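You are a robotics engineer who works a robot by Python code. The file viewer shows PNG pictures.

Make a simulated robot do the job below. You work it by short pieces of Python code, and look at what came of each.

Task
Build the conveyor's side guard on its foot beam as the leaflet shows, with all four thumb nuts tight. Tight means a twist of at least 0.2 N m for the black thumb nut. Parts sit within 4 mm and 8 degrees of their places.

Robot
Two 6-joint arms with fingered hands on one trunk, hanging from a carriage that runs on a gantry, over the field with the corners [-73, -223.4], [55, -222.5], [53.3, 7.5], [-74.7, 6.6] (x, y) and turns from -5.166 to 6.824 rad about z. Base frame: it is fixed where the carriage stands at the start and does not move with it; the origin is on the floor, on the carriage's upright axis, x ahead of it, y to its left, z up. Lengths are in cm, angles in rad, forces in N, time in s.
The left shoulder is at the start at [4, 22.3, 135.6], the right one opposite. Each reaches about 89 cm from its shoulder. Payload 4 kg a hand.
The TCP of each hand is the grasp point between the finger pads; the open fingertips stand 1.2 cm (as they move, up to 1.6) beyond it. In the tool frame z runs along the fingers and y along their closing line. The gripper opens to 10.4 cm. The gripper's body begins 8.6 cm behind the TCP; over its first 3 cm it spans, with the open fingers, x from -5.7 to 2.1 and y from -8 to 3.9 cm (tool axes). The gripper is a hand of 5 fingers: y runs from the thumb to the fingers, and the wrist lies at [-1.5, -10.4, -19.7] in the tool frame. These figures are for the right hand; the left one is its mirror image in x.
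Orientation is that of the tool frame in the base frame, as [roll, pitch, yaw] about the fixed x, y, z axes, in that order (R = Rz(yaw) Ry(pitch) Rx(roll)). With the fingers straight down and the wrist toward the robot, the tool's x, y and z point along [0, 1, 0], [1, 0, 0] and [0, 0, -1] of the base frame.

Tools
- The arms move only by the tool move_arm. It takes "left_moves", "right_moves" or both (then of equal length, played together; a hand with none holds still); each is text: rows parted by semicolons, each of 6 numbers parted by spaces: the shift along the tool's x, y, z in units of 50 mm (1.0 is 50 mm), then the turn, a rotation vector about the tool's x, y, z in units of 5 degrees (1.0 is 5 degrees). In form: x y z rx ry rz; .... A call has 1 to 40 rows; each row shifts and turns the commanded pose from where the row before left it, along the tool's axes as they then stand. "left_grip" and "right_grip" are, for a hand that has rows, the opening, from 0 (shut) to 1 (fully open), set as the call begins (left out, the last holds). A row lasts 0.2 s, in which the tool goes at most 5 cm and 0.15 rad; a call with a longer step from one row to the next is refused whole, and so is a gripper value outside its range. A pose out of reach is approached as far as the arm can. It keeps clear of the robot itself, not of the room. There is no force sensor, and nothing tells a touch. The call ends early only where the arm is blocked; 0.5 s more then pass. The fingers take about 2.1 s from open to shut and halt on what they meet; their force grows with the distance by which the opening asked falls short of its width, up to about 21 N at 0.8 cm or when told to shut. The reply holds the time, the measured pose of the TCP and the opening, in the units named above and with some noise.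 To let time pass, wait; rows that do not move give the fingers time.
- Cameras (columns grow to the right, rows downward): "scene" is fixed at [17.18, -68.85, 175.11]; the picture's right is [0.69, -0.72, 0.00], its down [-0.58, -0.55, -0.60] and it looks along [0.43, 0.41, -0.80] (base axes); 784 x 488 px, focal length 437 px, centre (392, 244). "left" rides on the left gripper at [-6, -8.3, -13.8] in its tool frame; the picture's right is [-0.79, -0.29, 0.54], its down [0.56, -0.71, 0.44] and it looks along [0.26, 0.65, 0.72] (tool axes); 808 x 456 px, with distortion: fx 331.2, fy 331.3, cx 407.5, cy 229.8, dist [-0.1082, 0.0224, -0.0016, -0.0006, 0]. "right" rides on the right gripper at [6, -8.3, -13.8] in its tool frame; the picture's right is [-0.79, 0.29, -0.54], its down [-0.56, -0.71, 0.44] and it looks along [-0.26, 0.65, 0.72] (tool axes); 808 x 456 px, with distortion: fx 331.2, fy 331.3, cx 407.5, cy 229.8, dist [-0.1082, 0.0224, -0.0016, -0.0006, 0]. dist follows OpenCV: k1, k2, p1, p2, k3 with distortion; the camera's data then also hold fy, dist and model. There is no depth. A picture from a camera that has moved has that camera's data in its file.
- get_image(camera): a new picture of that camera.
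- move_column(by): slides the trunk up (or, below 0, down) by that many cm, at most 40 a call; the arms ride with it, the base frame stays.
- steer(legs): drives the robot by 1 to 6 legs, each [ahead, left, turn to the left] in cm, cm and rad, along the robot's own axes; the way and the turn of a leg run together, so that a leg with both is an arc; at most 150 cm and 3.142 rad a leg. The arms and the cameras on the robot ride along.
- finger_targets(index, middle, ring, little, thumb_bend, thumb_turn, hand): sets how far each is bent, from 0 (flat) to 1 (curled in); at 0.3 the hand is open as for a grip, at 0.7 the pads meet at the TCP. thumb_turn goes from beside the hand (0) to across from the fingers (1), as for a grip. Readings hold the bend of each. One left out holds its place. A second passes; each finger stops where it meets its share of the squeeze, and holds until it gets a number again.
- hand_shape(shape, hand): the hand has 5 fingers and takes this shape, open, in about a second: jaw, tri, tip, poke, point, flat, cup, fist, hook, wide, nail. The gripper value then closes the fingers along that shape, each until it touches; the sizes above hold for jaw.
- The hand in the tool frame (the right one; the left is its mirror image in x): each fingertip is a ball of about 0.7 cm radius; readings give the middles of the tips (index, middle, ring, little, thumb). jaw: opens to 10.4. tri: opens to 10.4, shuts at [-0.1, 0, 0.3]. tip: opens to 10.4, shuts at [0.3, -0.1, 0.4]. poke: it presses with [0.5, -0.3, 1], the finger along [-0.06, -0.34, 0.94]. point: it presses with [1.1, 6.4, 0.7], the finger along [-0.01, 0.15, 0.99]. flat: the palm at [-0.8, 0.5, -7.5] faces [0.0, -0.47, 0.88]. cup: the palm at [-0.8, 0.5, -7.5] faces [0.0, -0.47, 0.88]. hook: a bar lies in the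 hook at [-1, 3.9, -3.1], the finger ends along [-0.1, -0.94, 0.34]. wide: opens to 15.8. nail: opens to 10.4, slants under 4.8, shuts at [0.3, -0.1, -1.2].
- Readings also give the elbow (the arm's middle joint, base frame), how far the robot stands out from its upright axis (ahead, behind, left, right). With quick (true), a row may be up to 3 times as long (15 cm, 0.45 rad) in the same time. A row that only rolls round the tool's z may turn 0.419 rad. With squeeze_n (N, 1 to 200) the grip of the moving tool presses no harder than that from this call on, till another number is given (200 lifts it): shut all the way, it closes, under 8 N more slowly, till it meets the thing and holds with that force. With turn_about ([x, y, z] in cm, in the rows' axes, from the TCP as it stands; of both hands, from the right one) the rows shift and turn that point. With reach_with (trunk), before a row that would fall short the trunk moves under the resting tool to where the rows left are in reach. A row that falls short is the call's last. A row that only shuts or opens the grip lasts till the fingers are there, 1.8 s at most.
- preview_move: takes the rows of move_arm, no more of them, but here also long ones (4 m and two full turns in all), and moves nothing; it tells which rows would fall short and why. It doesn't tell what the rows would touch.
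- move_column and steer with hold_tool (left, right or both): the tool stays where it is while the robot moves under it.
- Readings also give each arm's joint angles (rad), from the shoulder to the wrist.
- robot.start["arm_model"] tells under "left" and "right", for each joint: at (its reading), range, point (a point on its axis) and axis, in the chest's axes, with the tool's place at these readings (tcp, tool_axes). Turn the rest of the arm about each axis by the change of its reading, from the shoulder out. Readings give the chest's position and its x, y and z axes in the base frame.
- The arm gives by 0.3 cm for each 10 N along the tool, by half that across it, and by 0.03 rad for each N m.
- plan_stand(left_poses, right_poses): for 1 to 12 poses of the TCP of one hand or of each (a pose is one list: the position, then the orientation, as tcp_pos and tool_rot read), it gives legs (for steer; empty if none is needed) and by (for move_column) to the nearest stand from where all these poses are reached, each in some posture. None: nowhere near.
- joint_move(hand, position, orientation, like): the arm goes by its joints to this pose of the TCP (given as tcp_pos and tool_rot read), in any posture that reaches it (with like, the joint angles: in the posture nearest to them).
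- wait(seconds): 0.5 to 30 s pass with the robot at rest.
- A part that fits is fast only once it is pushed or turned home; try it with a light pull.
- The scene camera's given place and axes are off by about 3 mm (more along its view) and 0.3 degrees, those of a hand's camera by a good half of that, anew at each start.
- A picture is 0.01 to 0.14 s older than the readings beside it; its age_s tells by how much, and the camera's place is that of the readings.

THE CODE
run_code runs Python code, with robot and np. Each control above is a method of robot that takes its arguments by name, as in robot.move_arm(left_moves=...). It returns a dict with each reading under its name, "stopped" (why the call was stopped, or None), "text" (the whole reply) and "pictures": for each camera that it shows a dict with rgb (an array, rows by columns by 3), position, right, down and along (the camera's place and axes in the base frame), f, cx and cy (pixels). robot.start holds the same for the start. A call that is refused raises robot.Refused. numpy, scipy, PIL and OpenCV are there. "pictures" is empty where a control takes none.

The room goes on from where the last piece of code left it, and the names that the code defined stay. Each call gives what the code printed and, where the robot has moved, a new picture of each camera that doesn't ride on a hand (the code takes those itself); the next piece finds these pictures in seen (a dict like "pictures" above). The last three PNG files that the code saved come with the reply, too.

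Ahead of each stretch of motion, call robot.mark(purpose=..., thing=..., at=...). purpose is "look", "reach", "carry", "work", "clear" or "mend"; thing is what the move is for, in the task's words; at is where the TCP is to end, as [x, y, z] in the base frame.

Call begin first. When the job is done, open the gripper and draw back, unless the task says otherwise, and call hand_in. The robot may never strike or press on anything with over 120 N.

Request:
begin()

```text
The code runs in /workdir/runs/start0.
clock: 0.0
left_tcp_pos: [59.2, 42.47, 111.92]
left_tool_rot: [-3.141, 0.0, 1.57]
left_finger_gap: 10.37
left_shape: jaw
left_bend: [0.3, 0.3, 0.3, 0.3, 0.3, 0.98]
left_fingertips: [[-1.06, 5.79, 0.25], [0.94, 5.96, 0.46], [3.1, 5.93, 0.02], [5.5, 5.47, -1.85], [0.0, -5.92, 0.17]]
left_joint angles: [0.613, 0.49, 0.0, 1.721, 0.492, -1.67, 0.072]
left_elbow: [23.86, 38.39, 112.77]
right_tcp_pos: [41.58, -35.01, 112.85]
right_tool_rot: [-3.138, 0.0, 1.573]
right_finger_gap: 10.35
right_shape: jaw
right_bend: [0.3, 0.3, 0.3, 0.3, 0.3, 0.98]
right_fingertips: [[1.11, 5.78, 0.28], [-1.0, 5.9, 0.46], [-3.08, 5.89, -0.09], [-5.5, 5.5, -1.8], [-0.01, -5.98, 0.15]]
right_joint angles: [0.01, 1.016, 0.0, 2.51, 0.754, -1.566, 0.754]
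right_elbow: [7.12, -51.57, 117.45]
trunk travel left (down, up): [-52.9, 27.1]
robot x, y, heading: [0.21, -0.1, -0.003]
stands out: [66.8, 9.4, 48.7, 59.7]
chest position: [-0.01, -0.0, 135.62]
chest axes: [[1.0, 0.0, 0.0], [0.0, 1.0, 0.0], [0.0, 0.0, 1.0]]
at 0 s; pictures: scene
```

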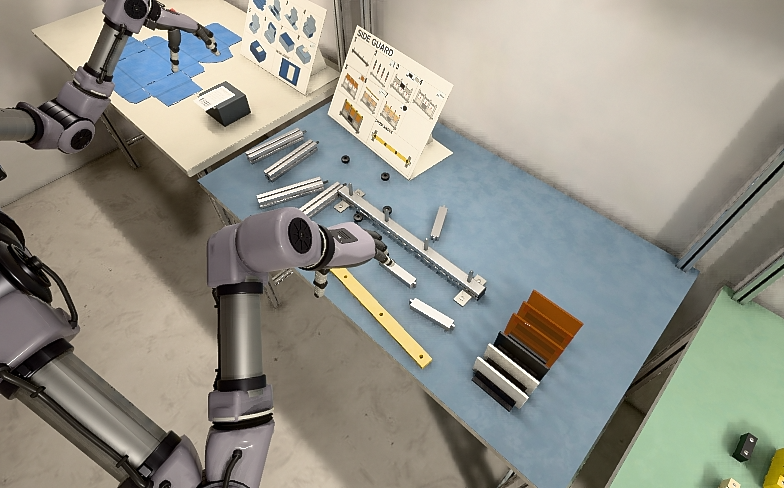

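```python
from PIL import Image
import cv2, json
print(robot.start.keys())
print(robot.start['arm_model'])
def save(p,name,scale=1,crop=None):
    im=Image.fromarray(p['rgb'])
    if crop: im=im.crop(crop)
    if scale!=1: im=im.resize((int(im.width*scale),int(im.height*scale)),Image.LANCZOS)
    im.save(name)
S=robot.get_image(camera='scene')['pictures']['scene']
print({k:v for k,v in S.items() if k!='rgb'})
L=robot.get_image(camera='left')['pictures']['left']
R=robot.get_image(camera='right')['pictures']['right']
print({k:v for k,v in R.items() if k!='rgb'})
save(S,'s.png',6,(315,15,465,185))
save(L,'l.png',2); save(R,'r.png',2)
```

```text
dict_keys(['stopped', 'text', 'clock', 'left_tcp_pos', 'left_tool_rot', 'left_finger_gap', 'left_shape', 'left_bend', 'left_fingertips', 'left_joint angles', 'left_elbow', 'right_tcp_pos', 'right_tool_rot', 'right_finger_gap', 'right_shape', 'right_bend', 'right_fingertips', 'right_joint angles', 'right_elbow', 'trunk travel left (down, up)', 'robot x, y, heading', 'stands out', 'chest position', 'chest axes', 'pictures', 'arm_model'])
{'left': {'at': [0.61209, 0.49009, 0.0, 1.72142, 0.49253, -1.66993, 0.07121], 'range': [[-1.15192, 2.96706], [-0.40143, 2.56563], [0.0, 0.0], [0.03491, 2.51327], [-2.86234, 2.86234], [-2.00713, 2.00713], [-3.00197, 3.00197]], 'point': [[4.0, 15.24, 0.0], [4.0, 22.3, 0.0], [9.23, 27.16, -7.45], [23.92, 38.5, -23.11], [33.06, 39.21, -18.32], [48.81, 43.97, -3.85], [52.12, 43.97, -8.24]], 'axis': [[0.0, -1.0, 0.0], [0.8185, 0.0, 0.5745], [0.0, 0.0, 0.0], [0.2705, -0.8823, -0.3853], [-0.7331, 0.0707, -0.6764], [-0.0567, -0.9975, -0.0427], [-0.6018, 0.0, 0.7986]], 'slides': [False, False, False, False, False, False, False], 'tcp': [59.25, 42.47, -23.57], 'tool_axes': [[0.0, 1.0, -0.0001], [1.0, 0.0, 0.0],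 [0.0, -0.0001, -1.0]]}, 'right': {'at': [0.01117, 1.01508, 0.0, 2.50996, 0.75451, -1.56539, 0.75485], 'range': [[-1.15192, 2.96706], [-0.40143, 2.56563], [0.0, 0.0], [0.03491, 2.51327], [-2.86234, 2.86234], [-2.00713, 2.00713], [-3.00197, 3.00197]], 'point': [[4.0, -15.23, 0.0], [4.0, -22.3, 0.0], [4.06, -31.07, -5.44], [7.23, -51.53, -18.12], [15.47, -46.28, -14.76], [31.2, -36.43, -3.1], [34.5, -36.43, -7.5]], 'axis': [[0.0, -1.0, 0.0], [-0.9999, 0.0, -0.0111], [0.0, 0.0, 0.0], [-0.0094, -0.5275, 0.8495], [0.5857, 0.6856, 0.4323], [0.5483, -0.7279, 0.4117], [0.6001, -0.0004, -0.7999]], 'slides': [False, False, False, False, False, False, False], 'tcp': [41.6, -34.94, -22.85], 'tool_axes': [[-0.0003, 1.0, -0.0008], [1.0, 0.0003, -0.0021], [-0.0021, -0.0008, -1.0]]}}
{'position': array([ 17.18, -68.85, 175.11]), 'right': array([ 0.6923, -0.7216,  0.    ]), 'down': array([-0.578 , -0.5546, -0.5986]), 'along': array([ 0.4319,  0.4144, -0.8011]), 'f': 437.1, 'cx': 392.0, 'cy': 244.0, 'age_s': 0.085}
{'position': array([ 33.41, -28.91, 126.55]), 'right': array([ 0.2895, -0.7882,  0.5431]), 'down': array([-0.7065, -0.5587, -0.4344]), 'along': array([ 0.6458, -0.2579, -0.7186]), 'f': 331.2, 'cx': 407.5, 'cy': 229.8, 'fy': 331.3, 'dist': array([-0.1082,  0.0224, -0.0016, -0.0006,  0.    ]), 'model': 'radial', 'age_s': 0.03}
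at 0 s; pictures: s.png, l.png, r.png
```

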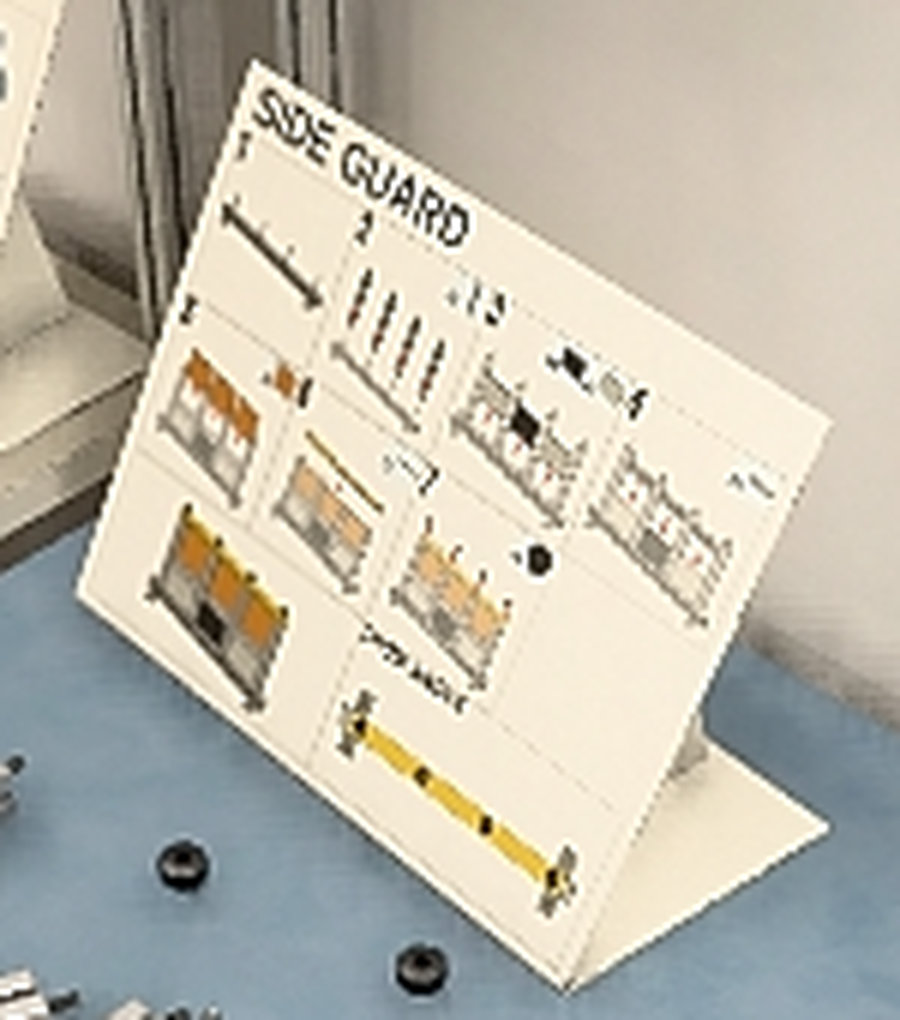

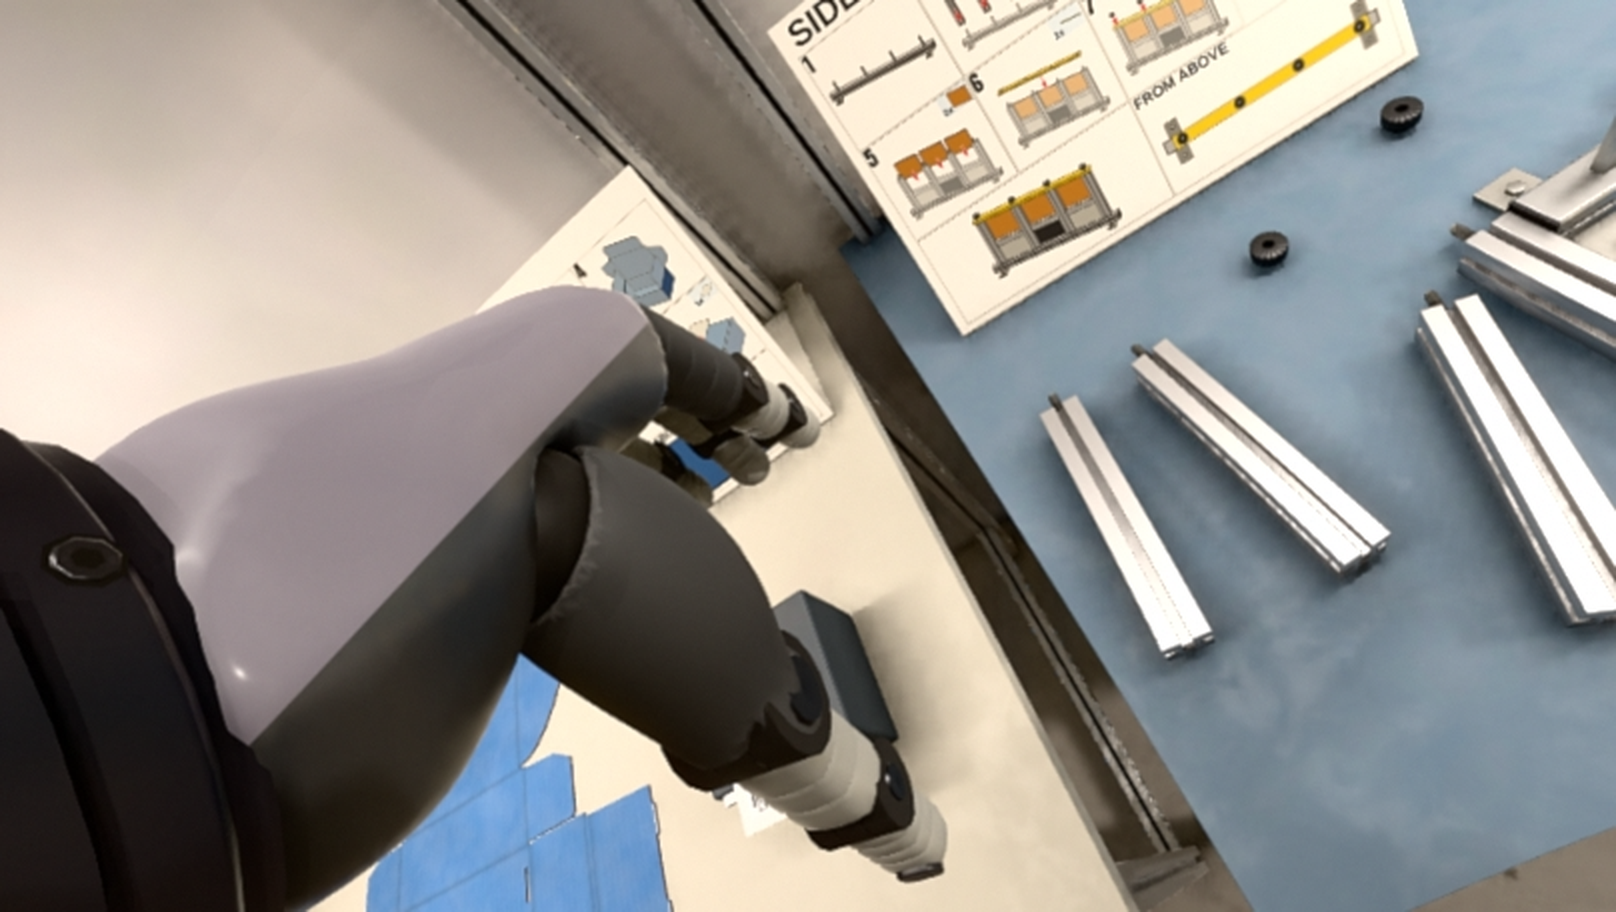

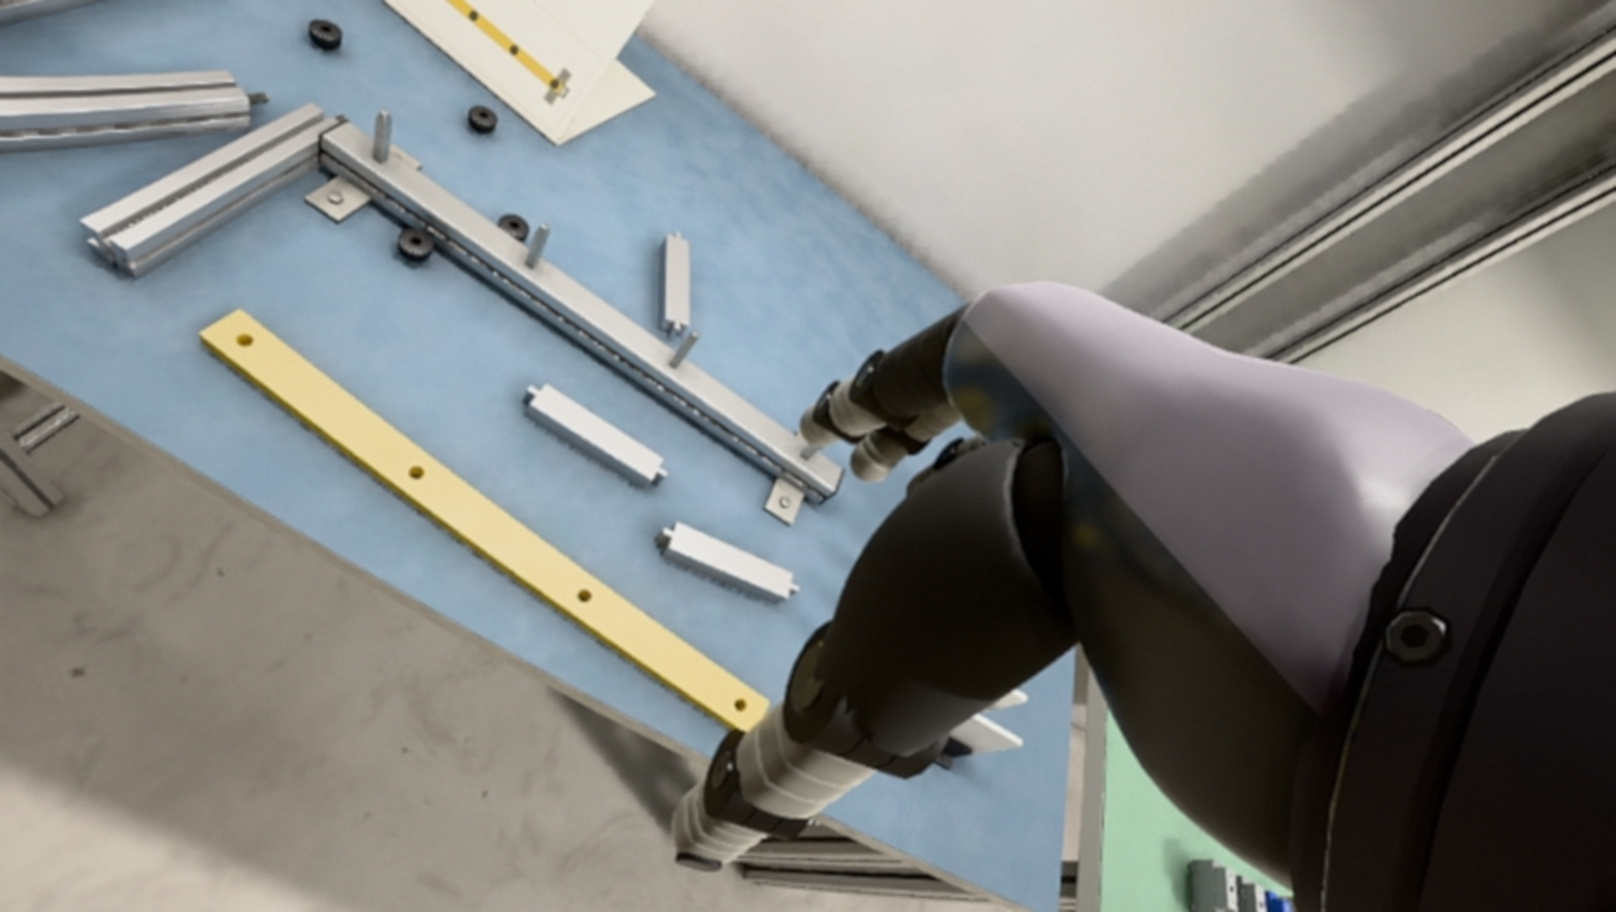

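```python
from scipy.spatial.transform import Rotation as Rot
np.set_printoptions(precision=3,suppress=True,linewidth=150)
def grab(cam,n=4):
    ps=[robot.get_image(camera=cam)['pictures'][cam] for i in range(n)]
    p=dict(ps[-1]); p['rgb']=np.clip(np.mean([q['rgb'].astype(float) for q in ps],0)+.5,0,255).astype(np.uint8)
    for k in ['position','right','down','along']:
        p[k]=np.mean([q[k] for q in ps],0)
    return p
def KR(p):
    K=np.array([[p['f'],0,p['cx']],[0,p.get('fy',p['f']),p['cy']],[0,0,1.]])
    Rm=np.array([p['right'],p['down'],p['along']]); u,s,vt=np.linalg.svd(Rm); Rm=u@vt
    return K,Rm,np.array(p.get('dist',np.zeros(5)),float)
def ray(p,uv):
    K,Rm,d=KR(p)
    x=cv2.undistortPointsIter(np.array([[uv]],float),K,d,None,None,(3,50,1e-9))[0,0]
    v=Rm.T@np.array([x[0],x[1],1.]); return np.array(p['position'],float),v/np.linalg.norm(v)
def proj(p,X):
    K,Rm,d=KR(p); X=np.atleast_2d(np.array(X,float))
    c=(X-p['position'])@Rm.T
    return cv2.projectPoints(c,np.zeros(3),np.zeros(3),K,d)[0][:,0].squeeze()
def onz(p,uv,z):
    o,v=ray(p,uv); return o+v*(z-o[2])/v[2]
def tri(obs):
    A=np.zeros((3,3));b=np.zeros(3);rs=[]
    for p,uv in obs:
        o,v=ray(p,uv);M=np.eye(3)-np.outer(v,v);A+=M;b+=M@o;rs.append((M,o))
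    X=np.linalg.solve(A,b); return X,[round(float(np.linalg.norm(M@(X-o))),2) for M,o in rs]
from PIL import ImageDraw
def zoom(p,name,crop,scale,step=10,pts=None,lines=None,gamma=1):
    x0,y0,x1,y1=crop
    a=p['rgb']
    if gamma!=1: a=(255*(a/255.)**gamma).astype(np.uint8)
    im=Image.fromarray(a).crop(crop).resize((int((x1-x0)*scale),int((y1-y0)*scale)),Image.BICUBIC)
    d=ImageDraw.Draw(im)
    f=lambda u,v:((u-x0+.5)*scale,(v-y0+.5)*scale)
    if step:
        for u in range(-(-x0//step)*step,x1,step):
            x=f(u,0)[0]; d.line([x,0,x,8],fill=(255,0,0)); d.text((x+2,8),str(u),fill=(255,0,0))
        for v in range(-(-y0//step)*step,y1,step):
            y=f(0,v)[1]; d.line([0,y,8,y],fill=(255,0,0)); d.text((10,y-5),str(v),fill=(255,0,0))
    if pts is not None:
        for q in np.atleast_2d(pts):
            x,y=f(*q); d.ellipse([x-3,y-3,x+3,y+3],outline=(255,0,255))
    if lines is not None:
        for l in lines:
            d.line([f(*q) for q in l],fill=(0,255,0))
    im.save(name)
S0=grab('scene',8);L0=grab('left',8);R0=grab('right',8)
zoom(L0,'l.png',(380,0,720,180),5,20)
zoom(S0,'s.png',(230,110,600,420),4,20)
zoom(S0,'s2.png',(455,275,595,420),8,10)
```

```text
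at 0 s; pictures: l.png, s.png, s2.png
```

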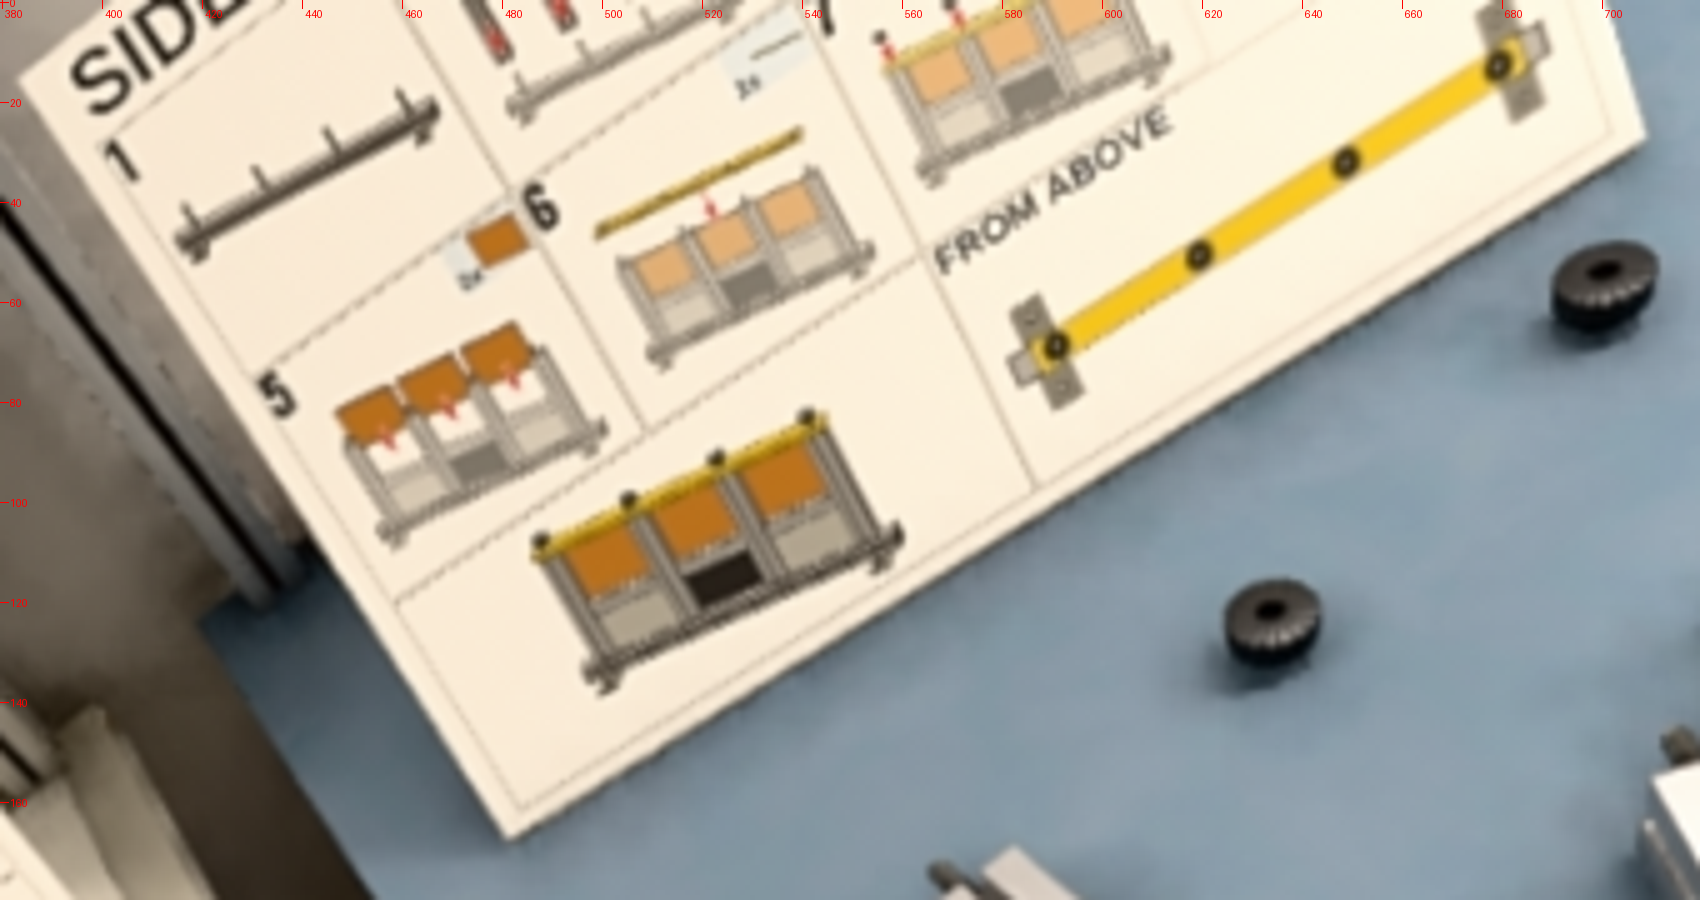

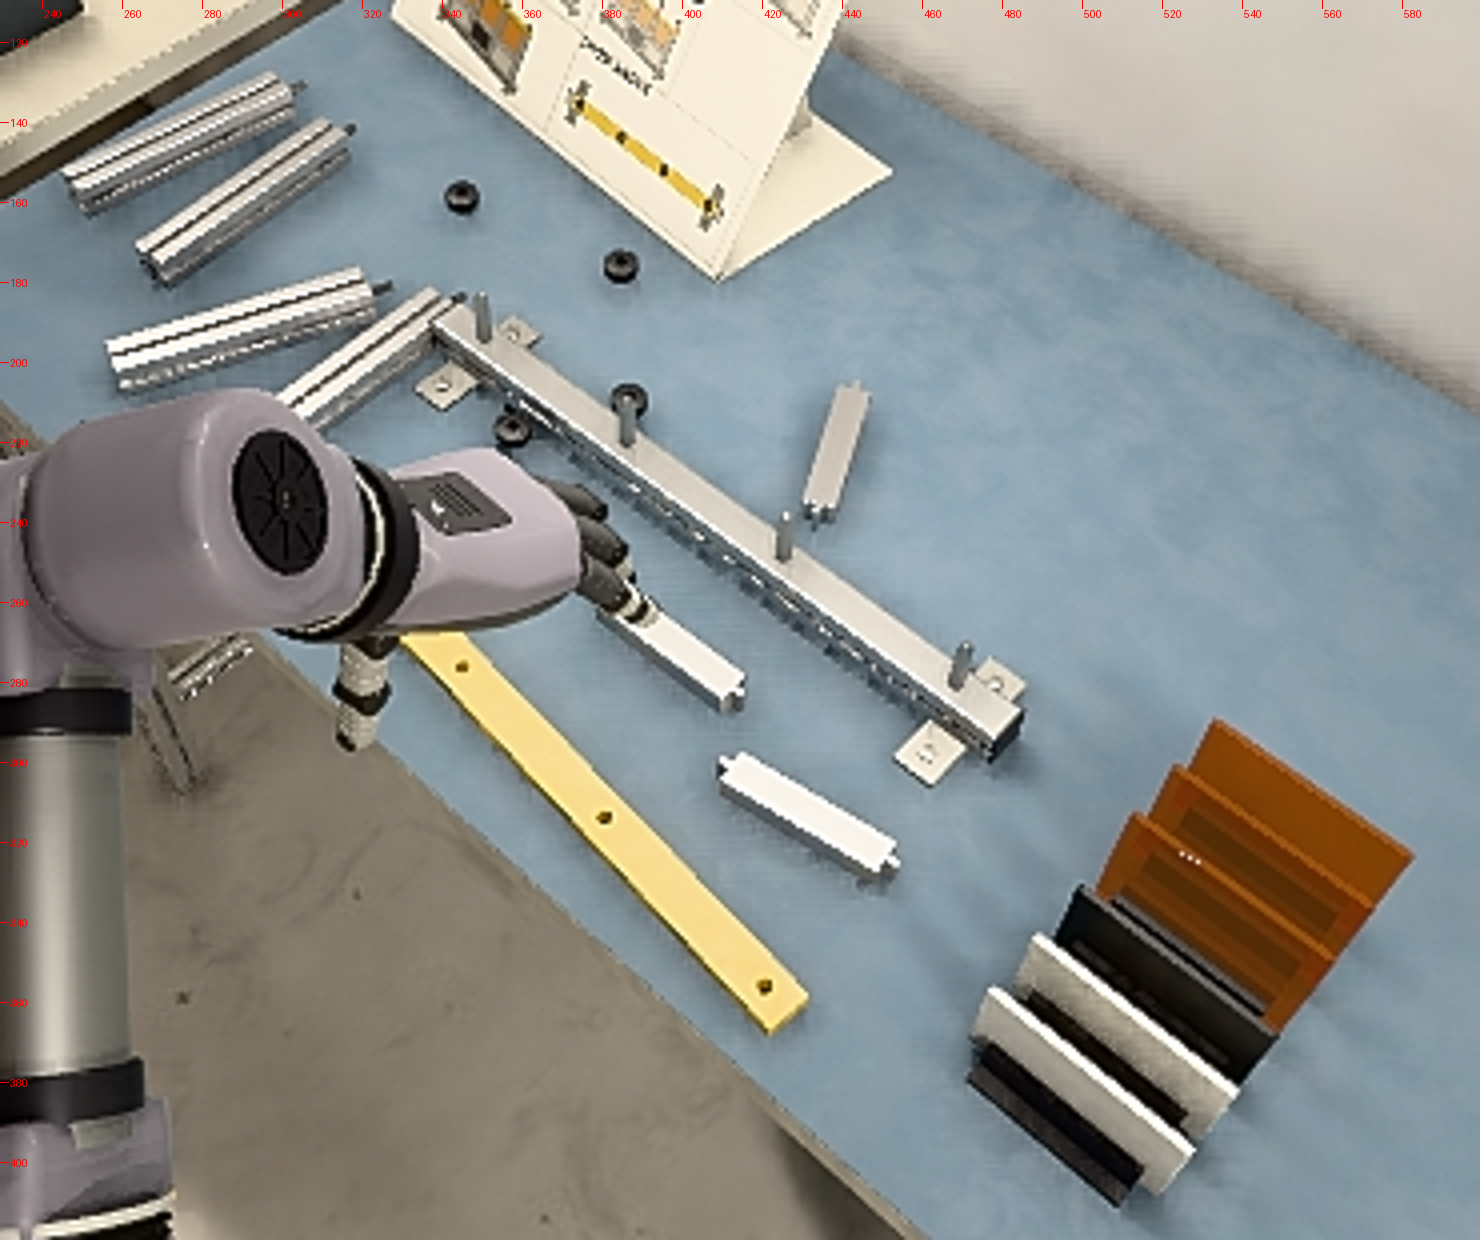

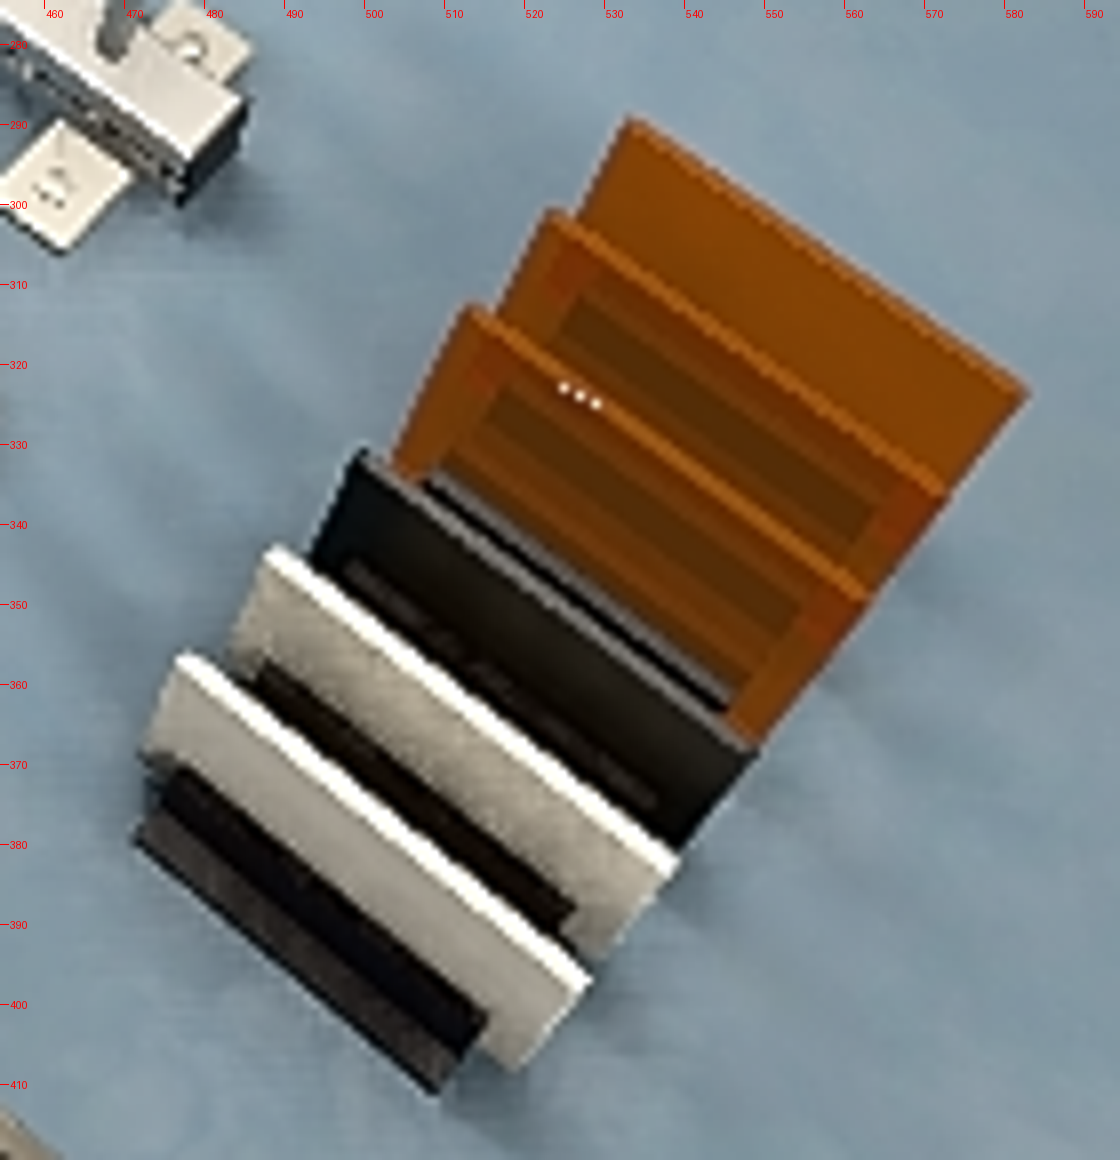

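```python
zoom(R0,'r1.png',(0,0,290,190),6,10)
zoom(R0,'r2.png',(230,90,450,380),5,10)
zoom(L0,'l.png',(500,30,808,340),5,10)
```

```text
at 0 s; pictures: r1.png, r2.png, l.png
```

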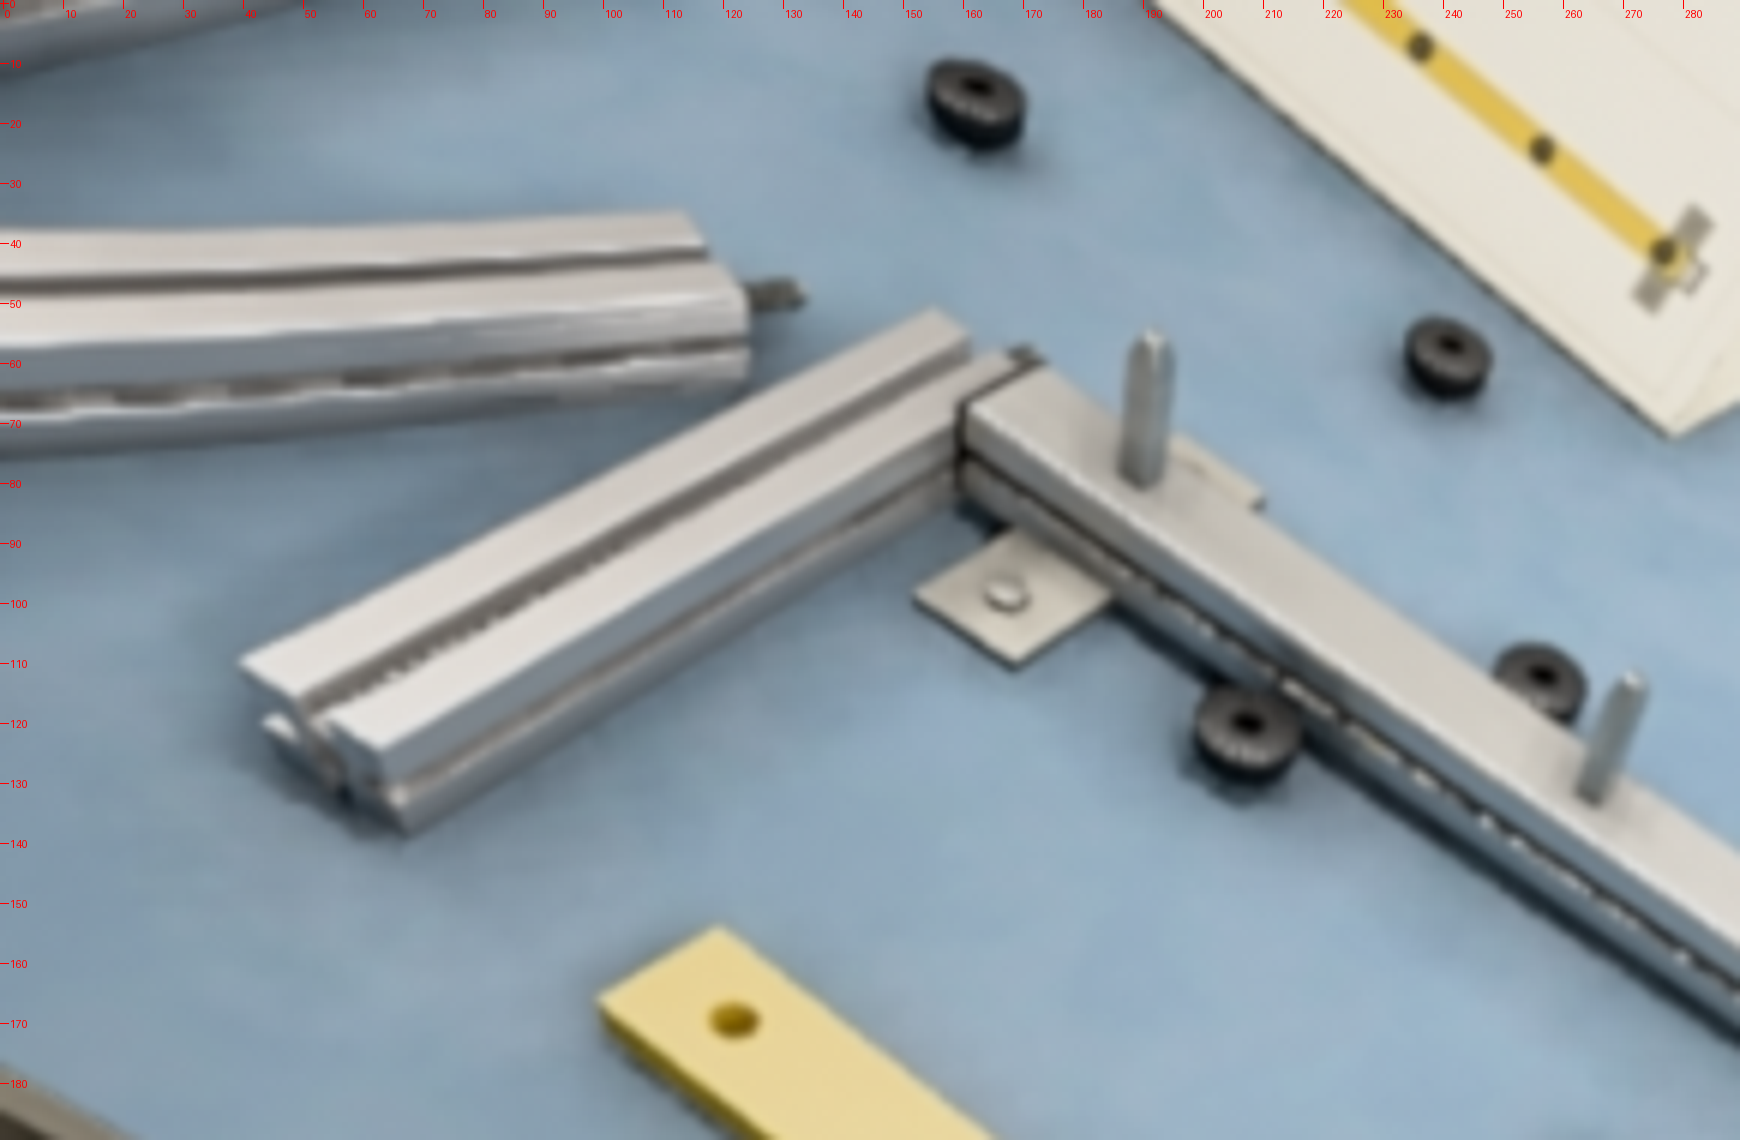

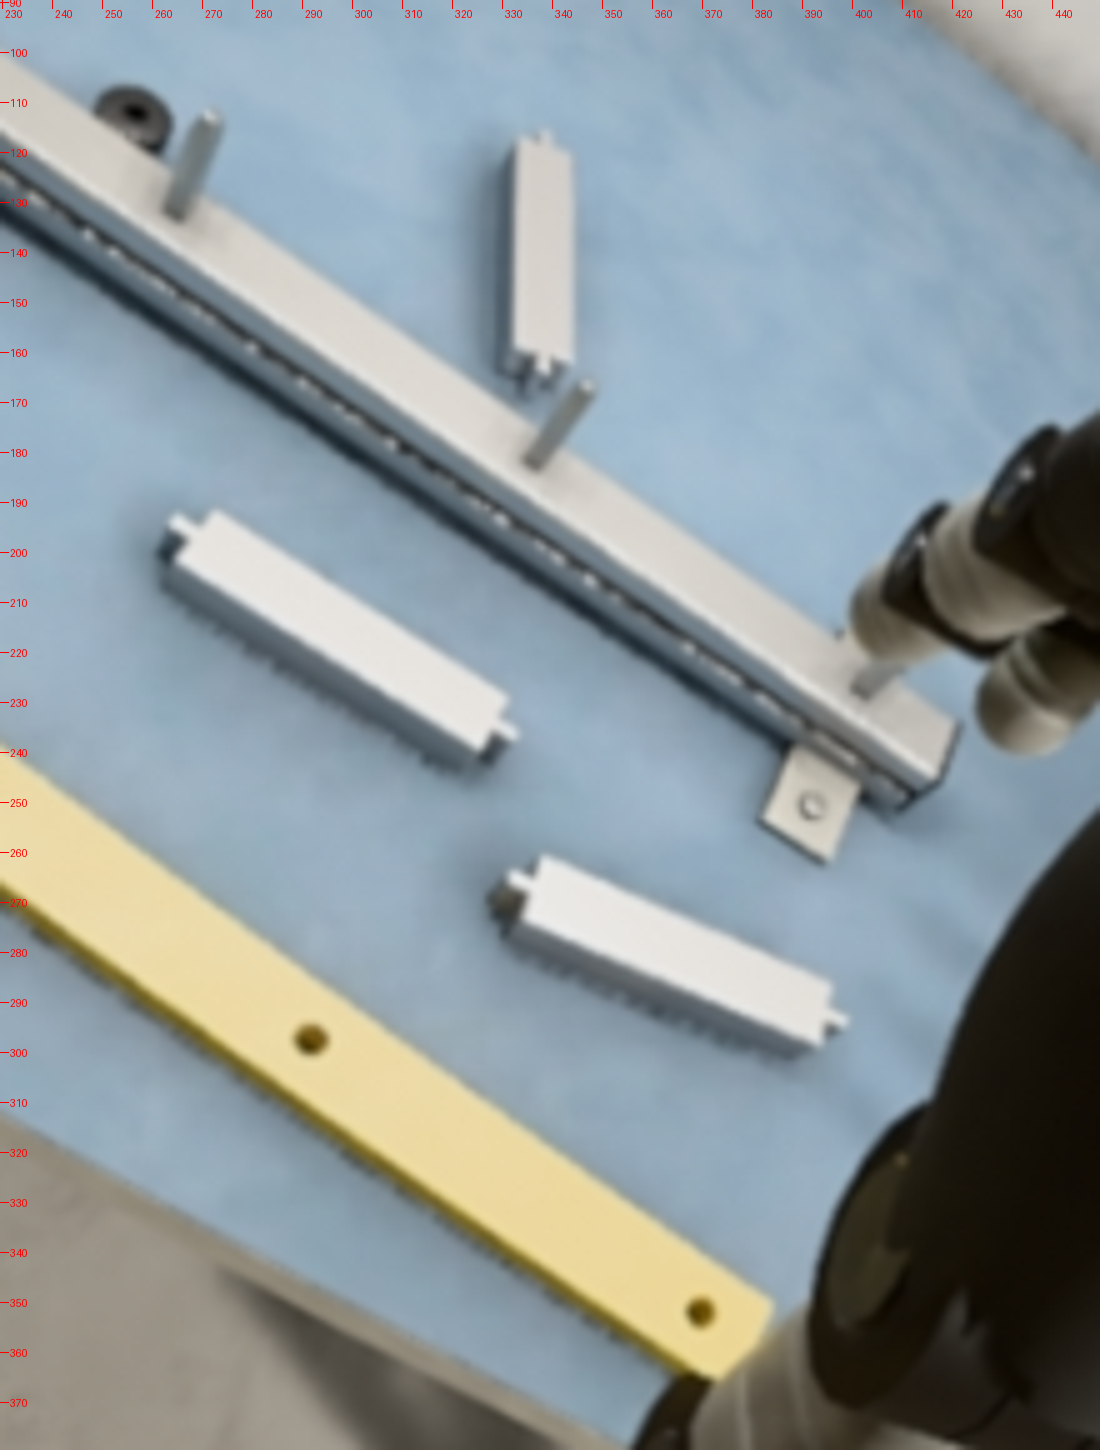

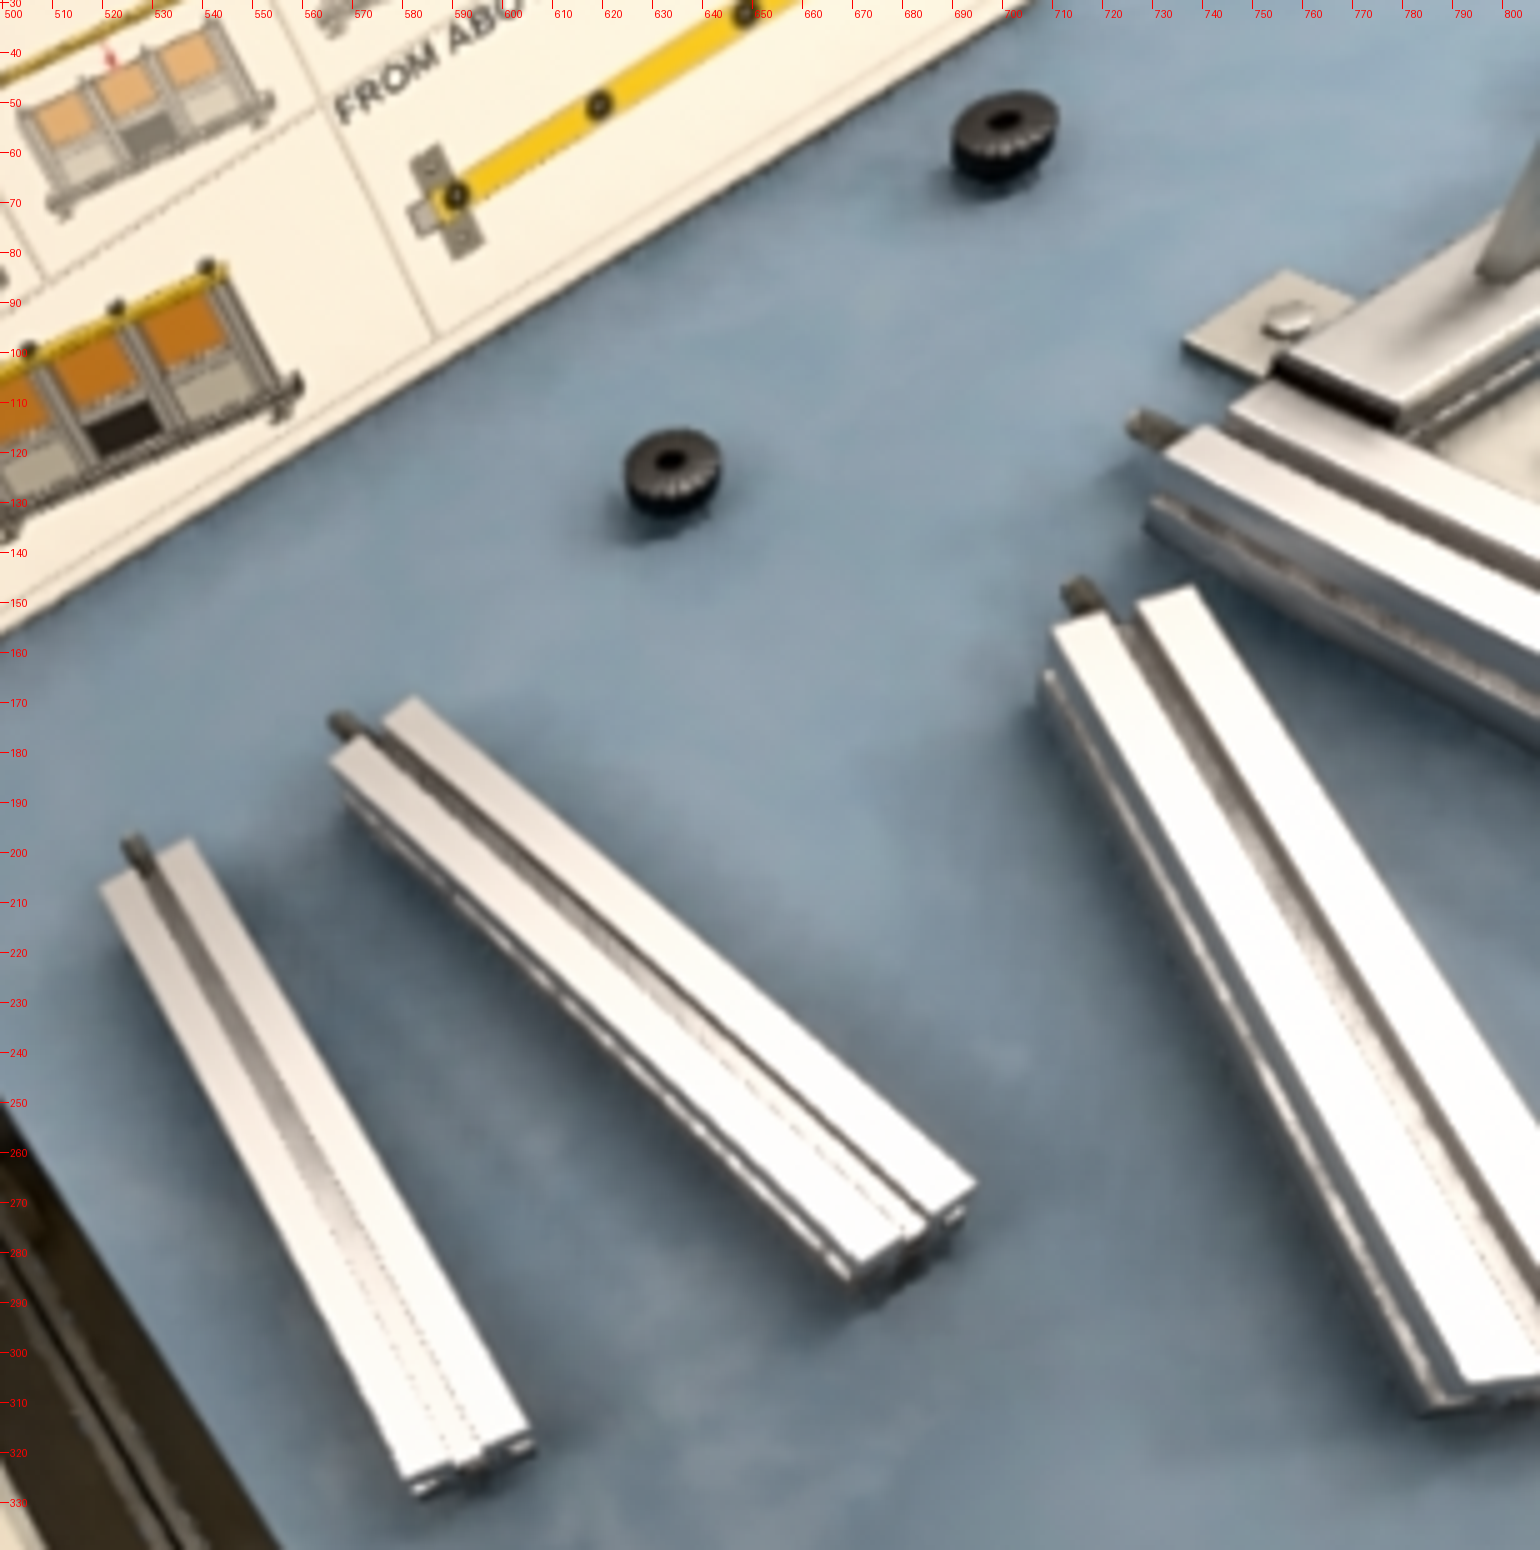

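```python
zoom(S0,'s1.png',(240,120,400,230),10,10)
zoom(S0,'s2.png',(370,195,495,335),10,10)
# rectify leaflet
src=np.float32([[356.8,24.5],[453,85],[409.2,180],[327,113.8]])
dst=np.float32([[0,0],[1300,0],[1300,1100],[0,1100]])
H=cv2.getPerspectiveTransform(src,dst)
Image.fromarray(cv2.warpPerspective(S0['rgb'],H,(1300,1100),flags=cv2.INTER_CUBIC)).save('leaf.png')
```

```text
at 0 s; pictures: s1.png, s2.png, leaf.png
```

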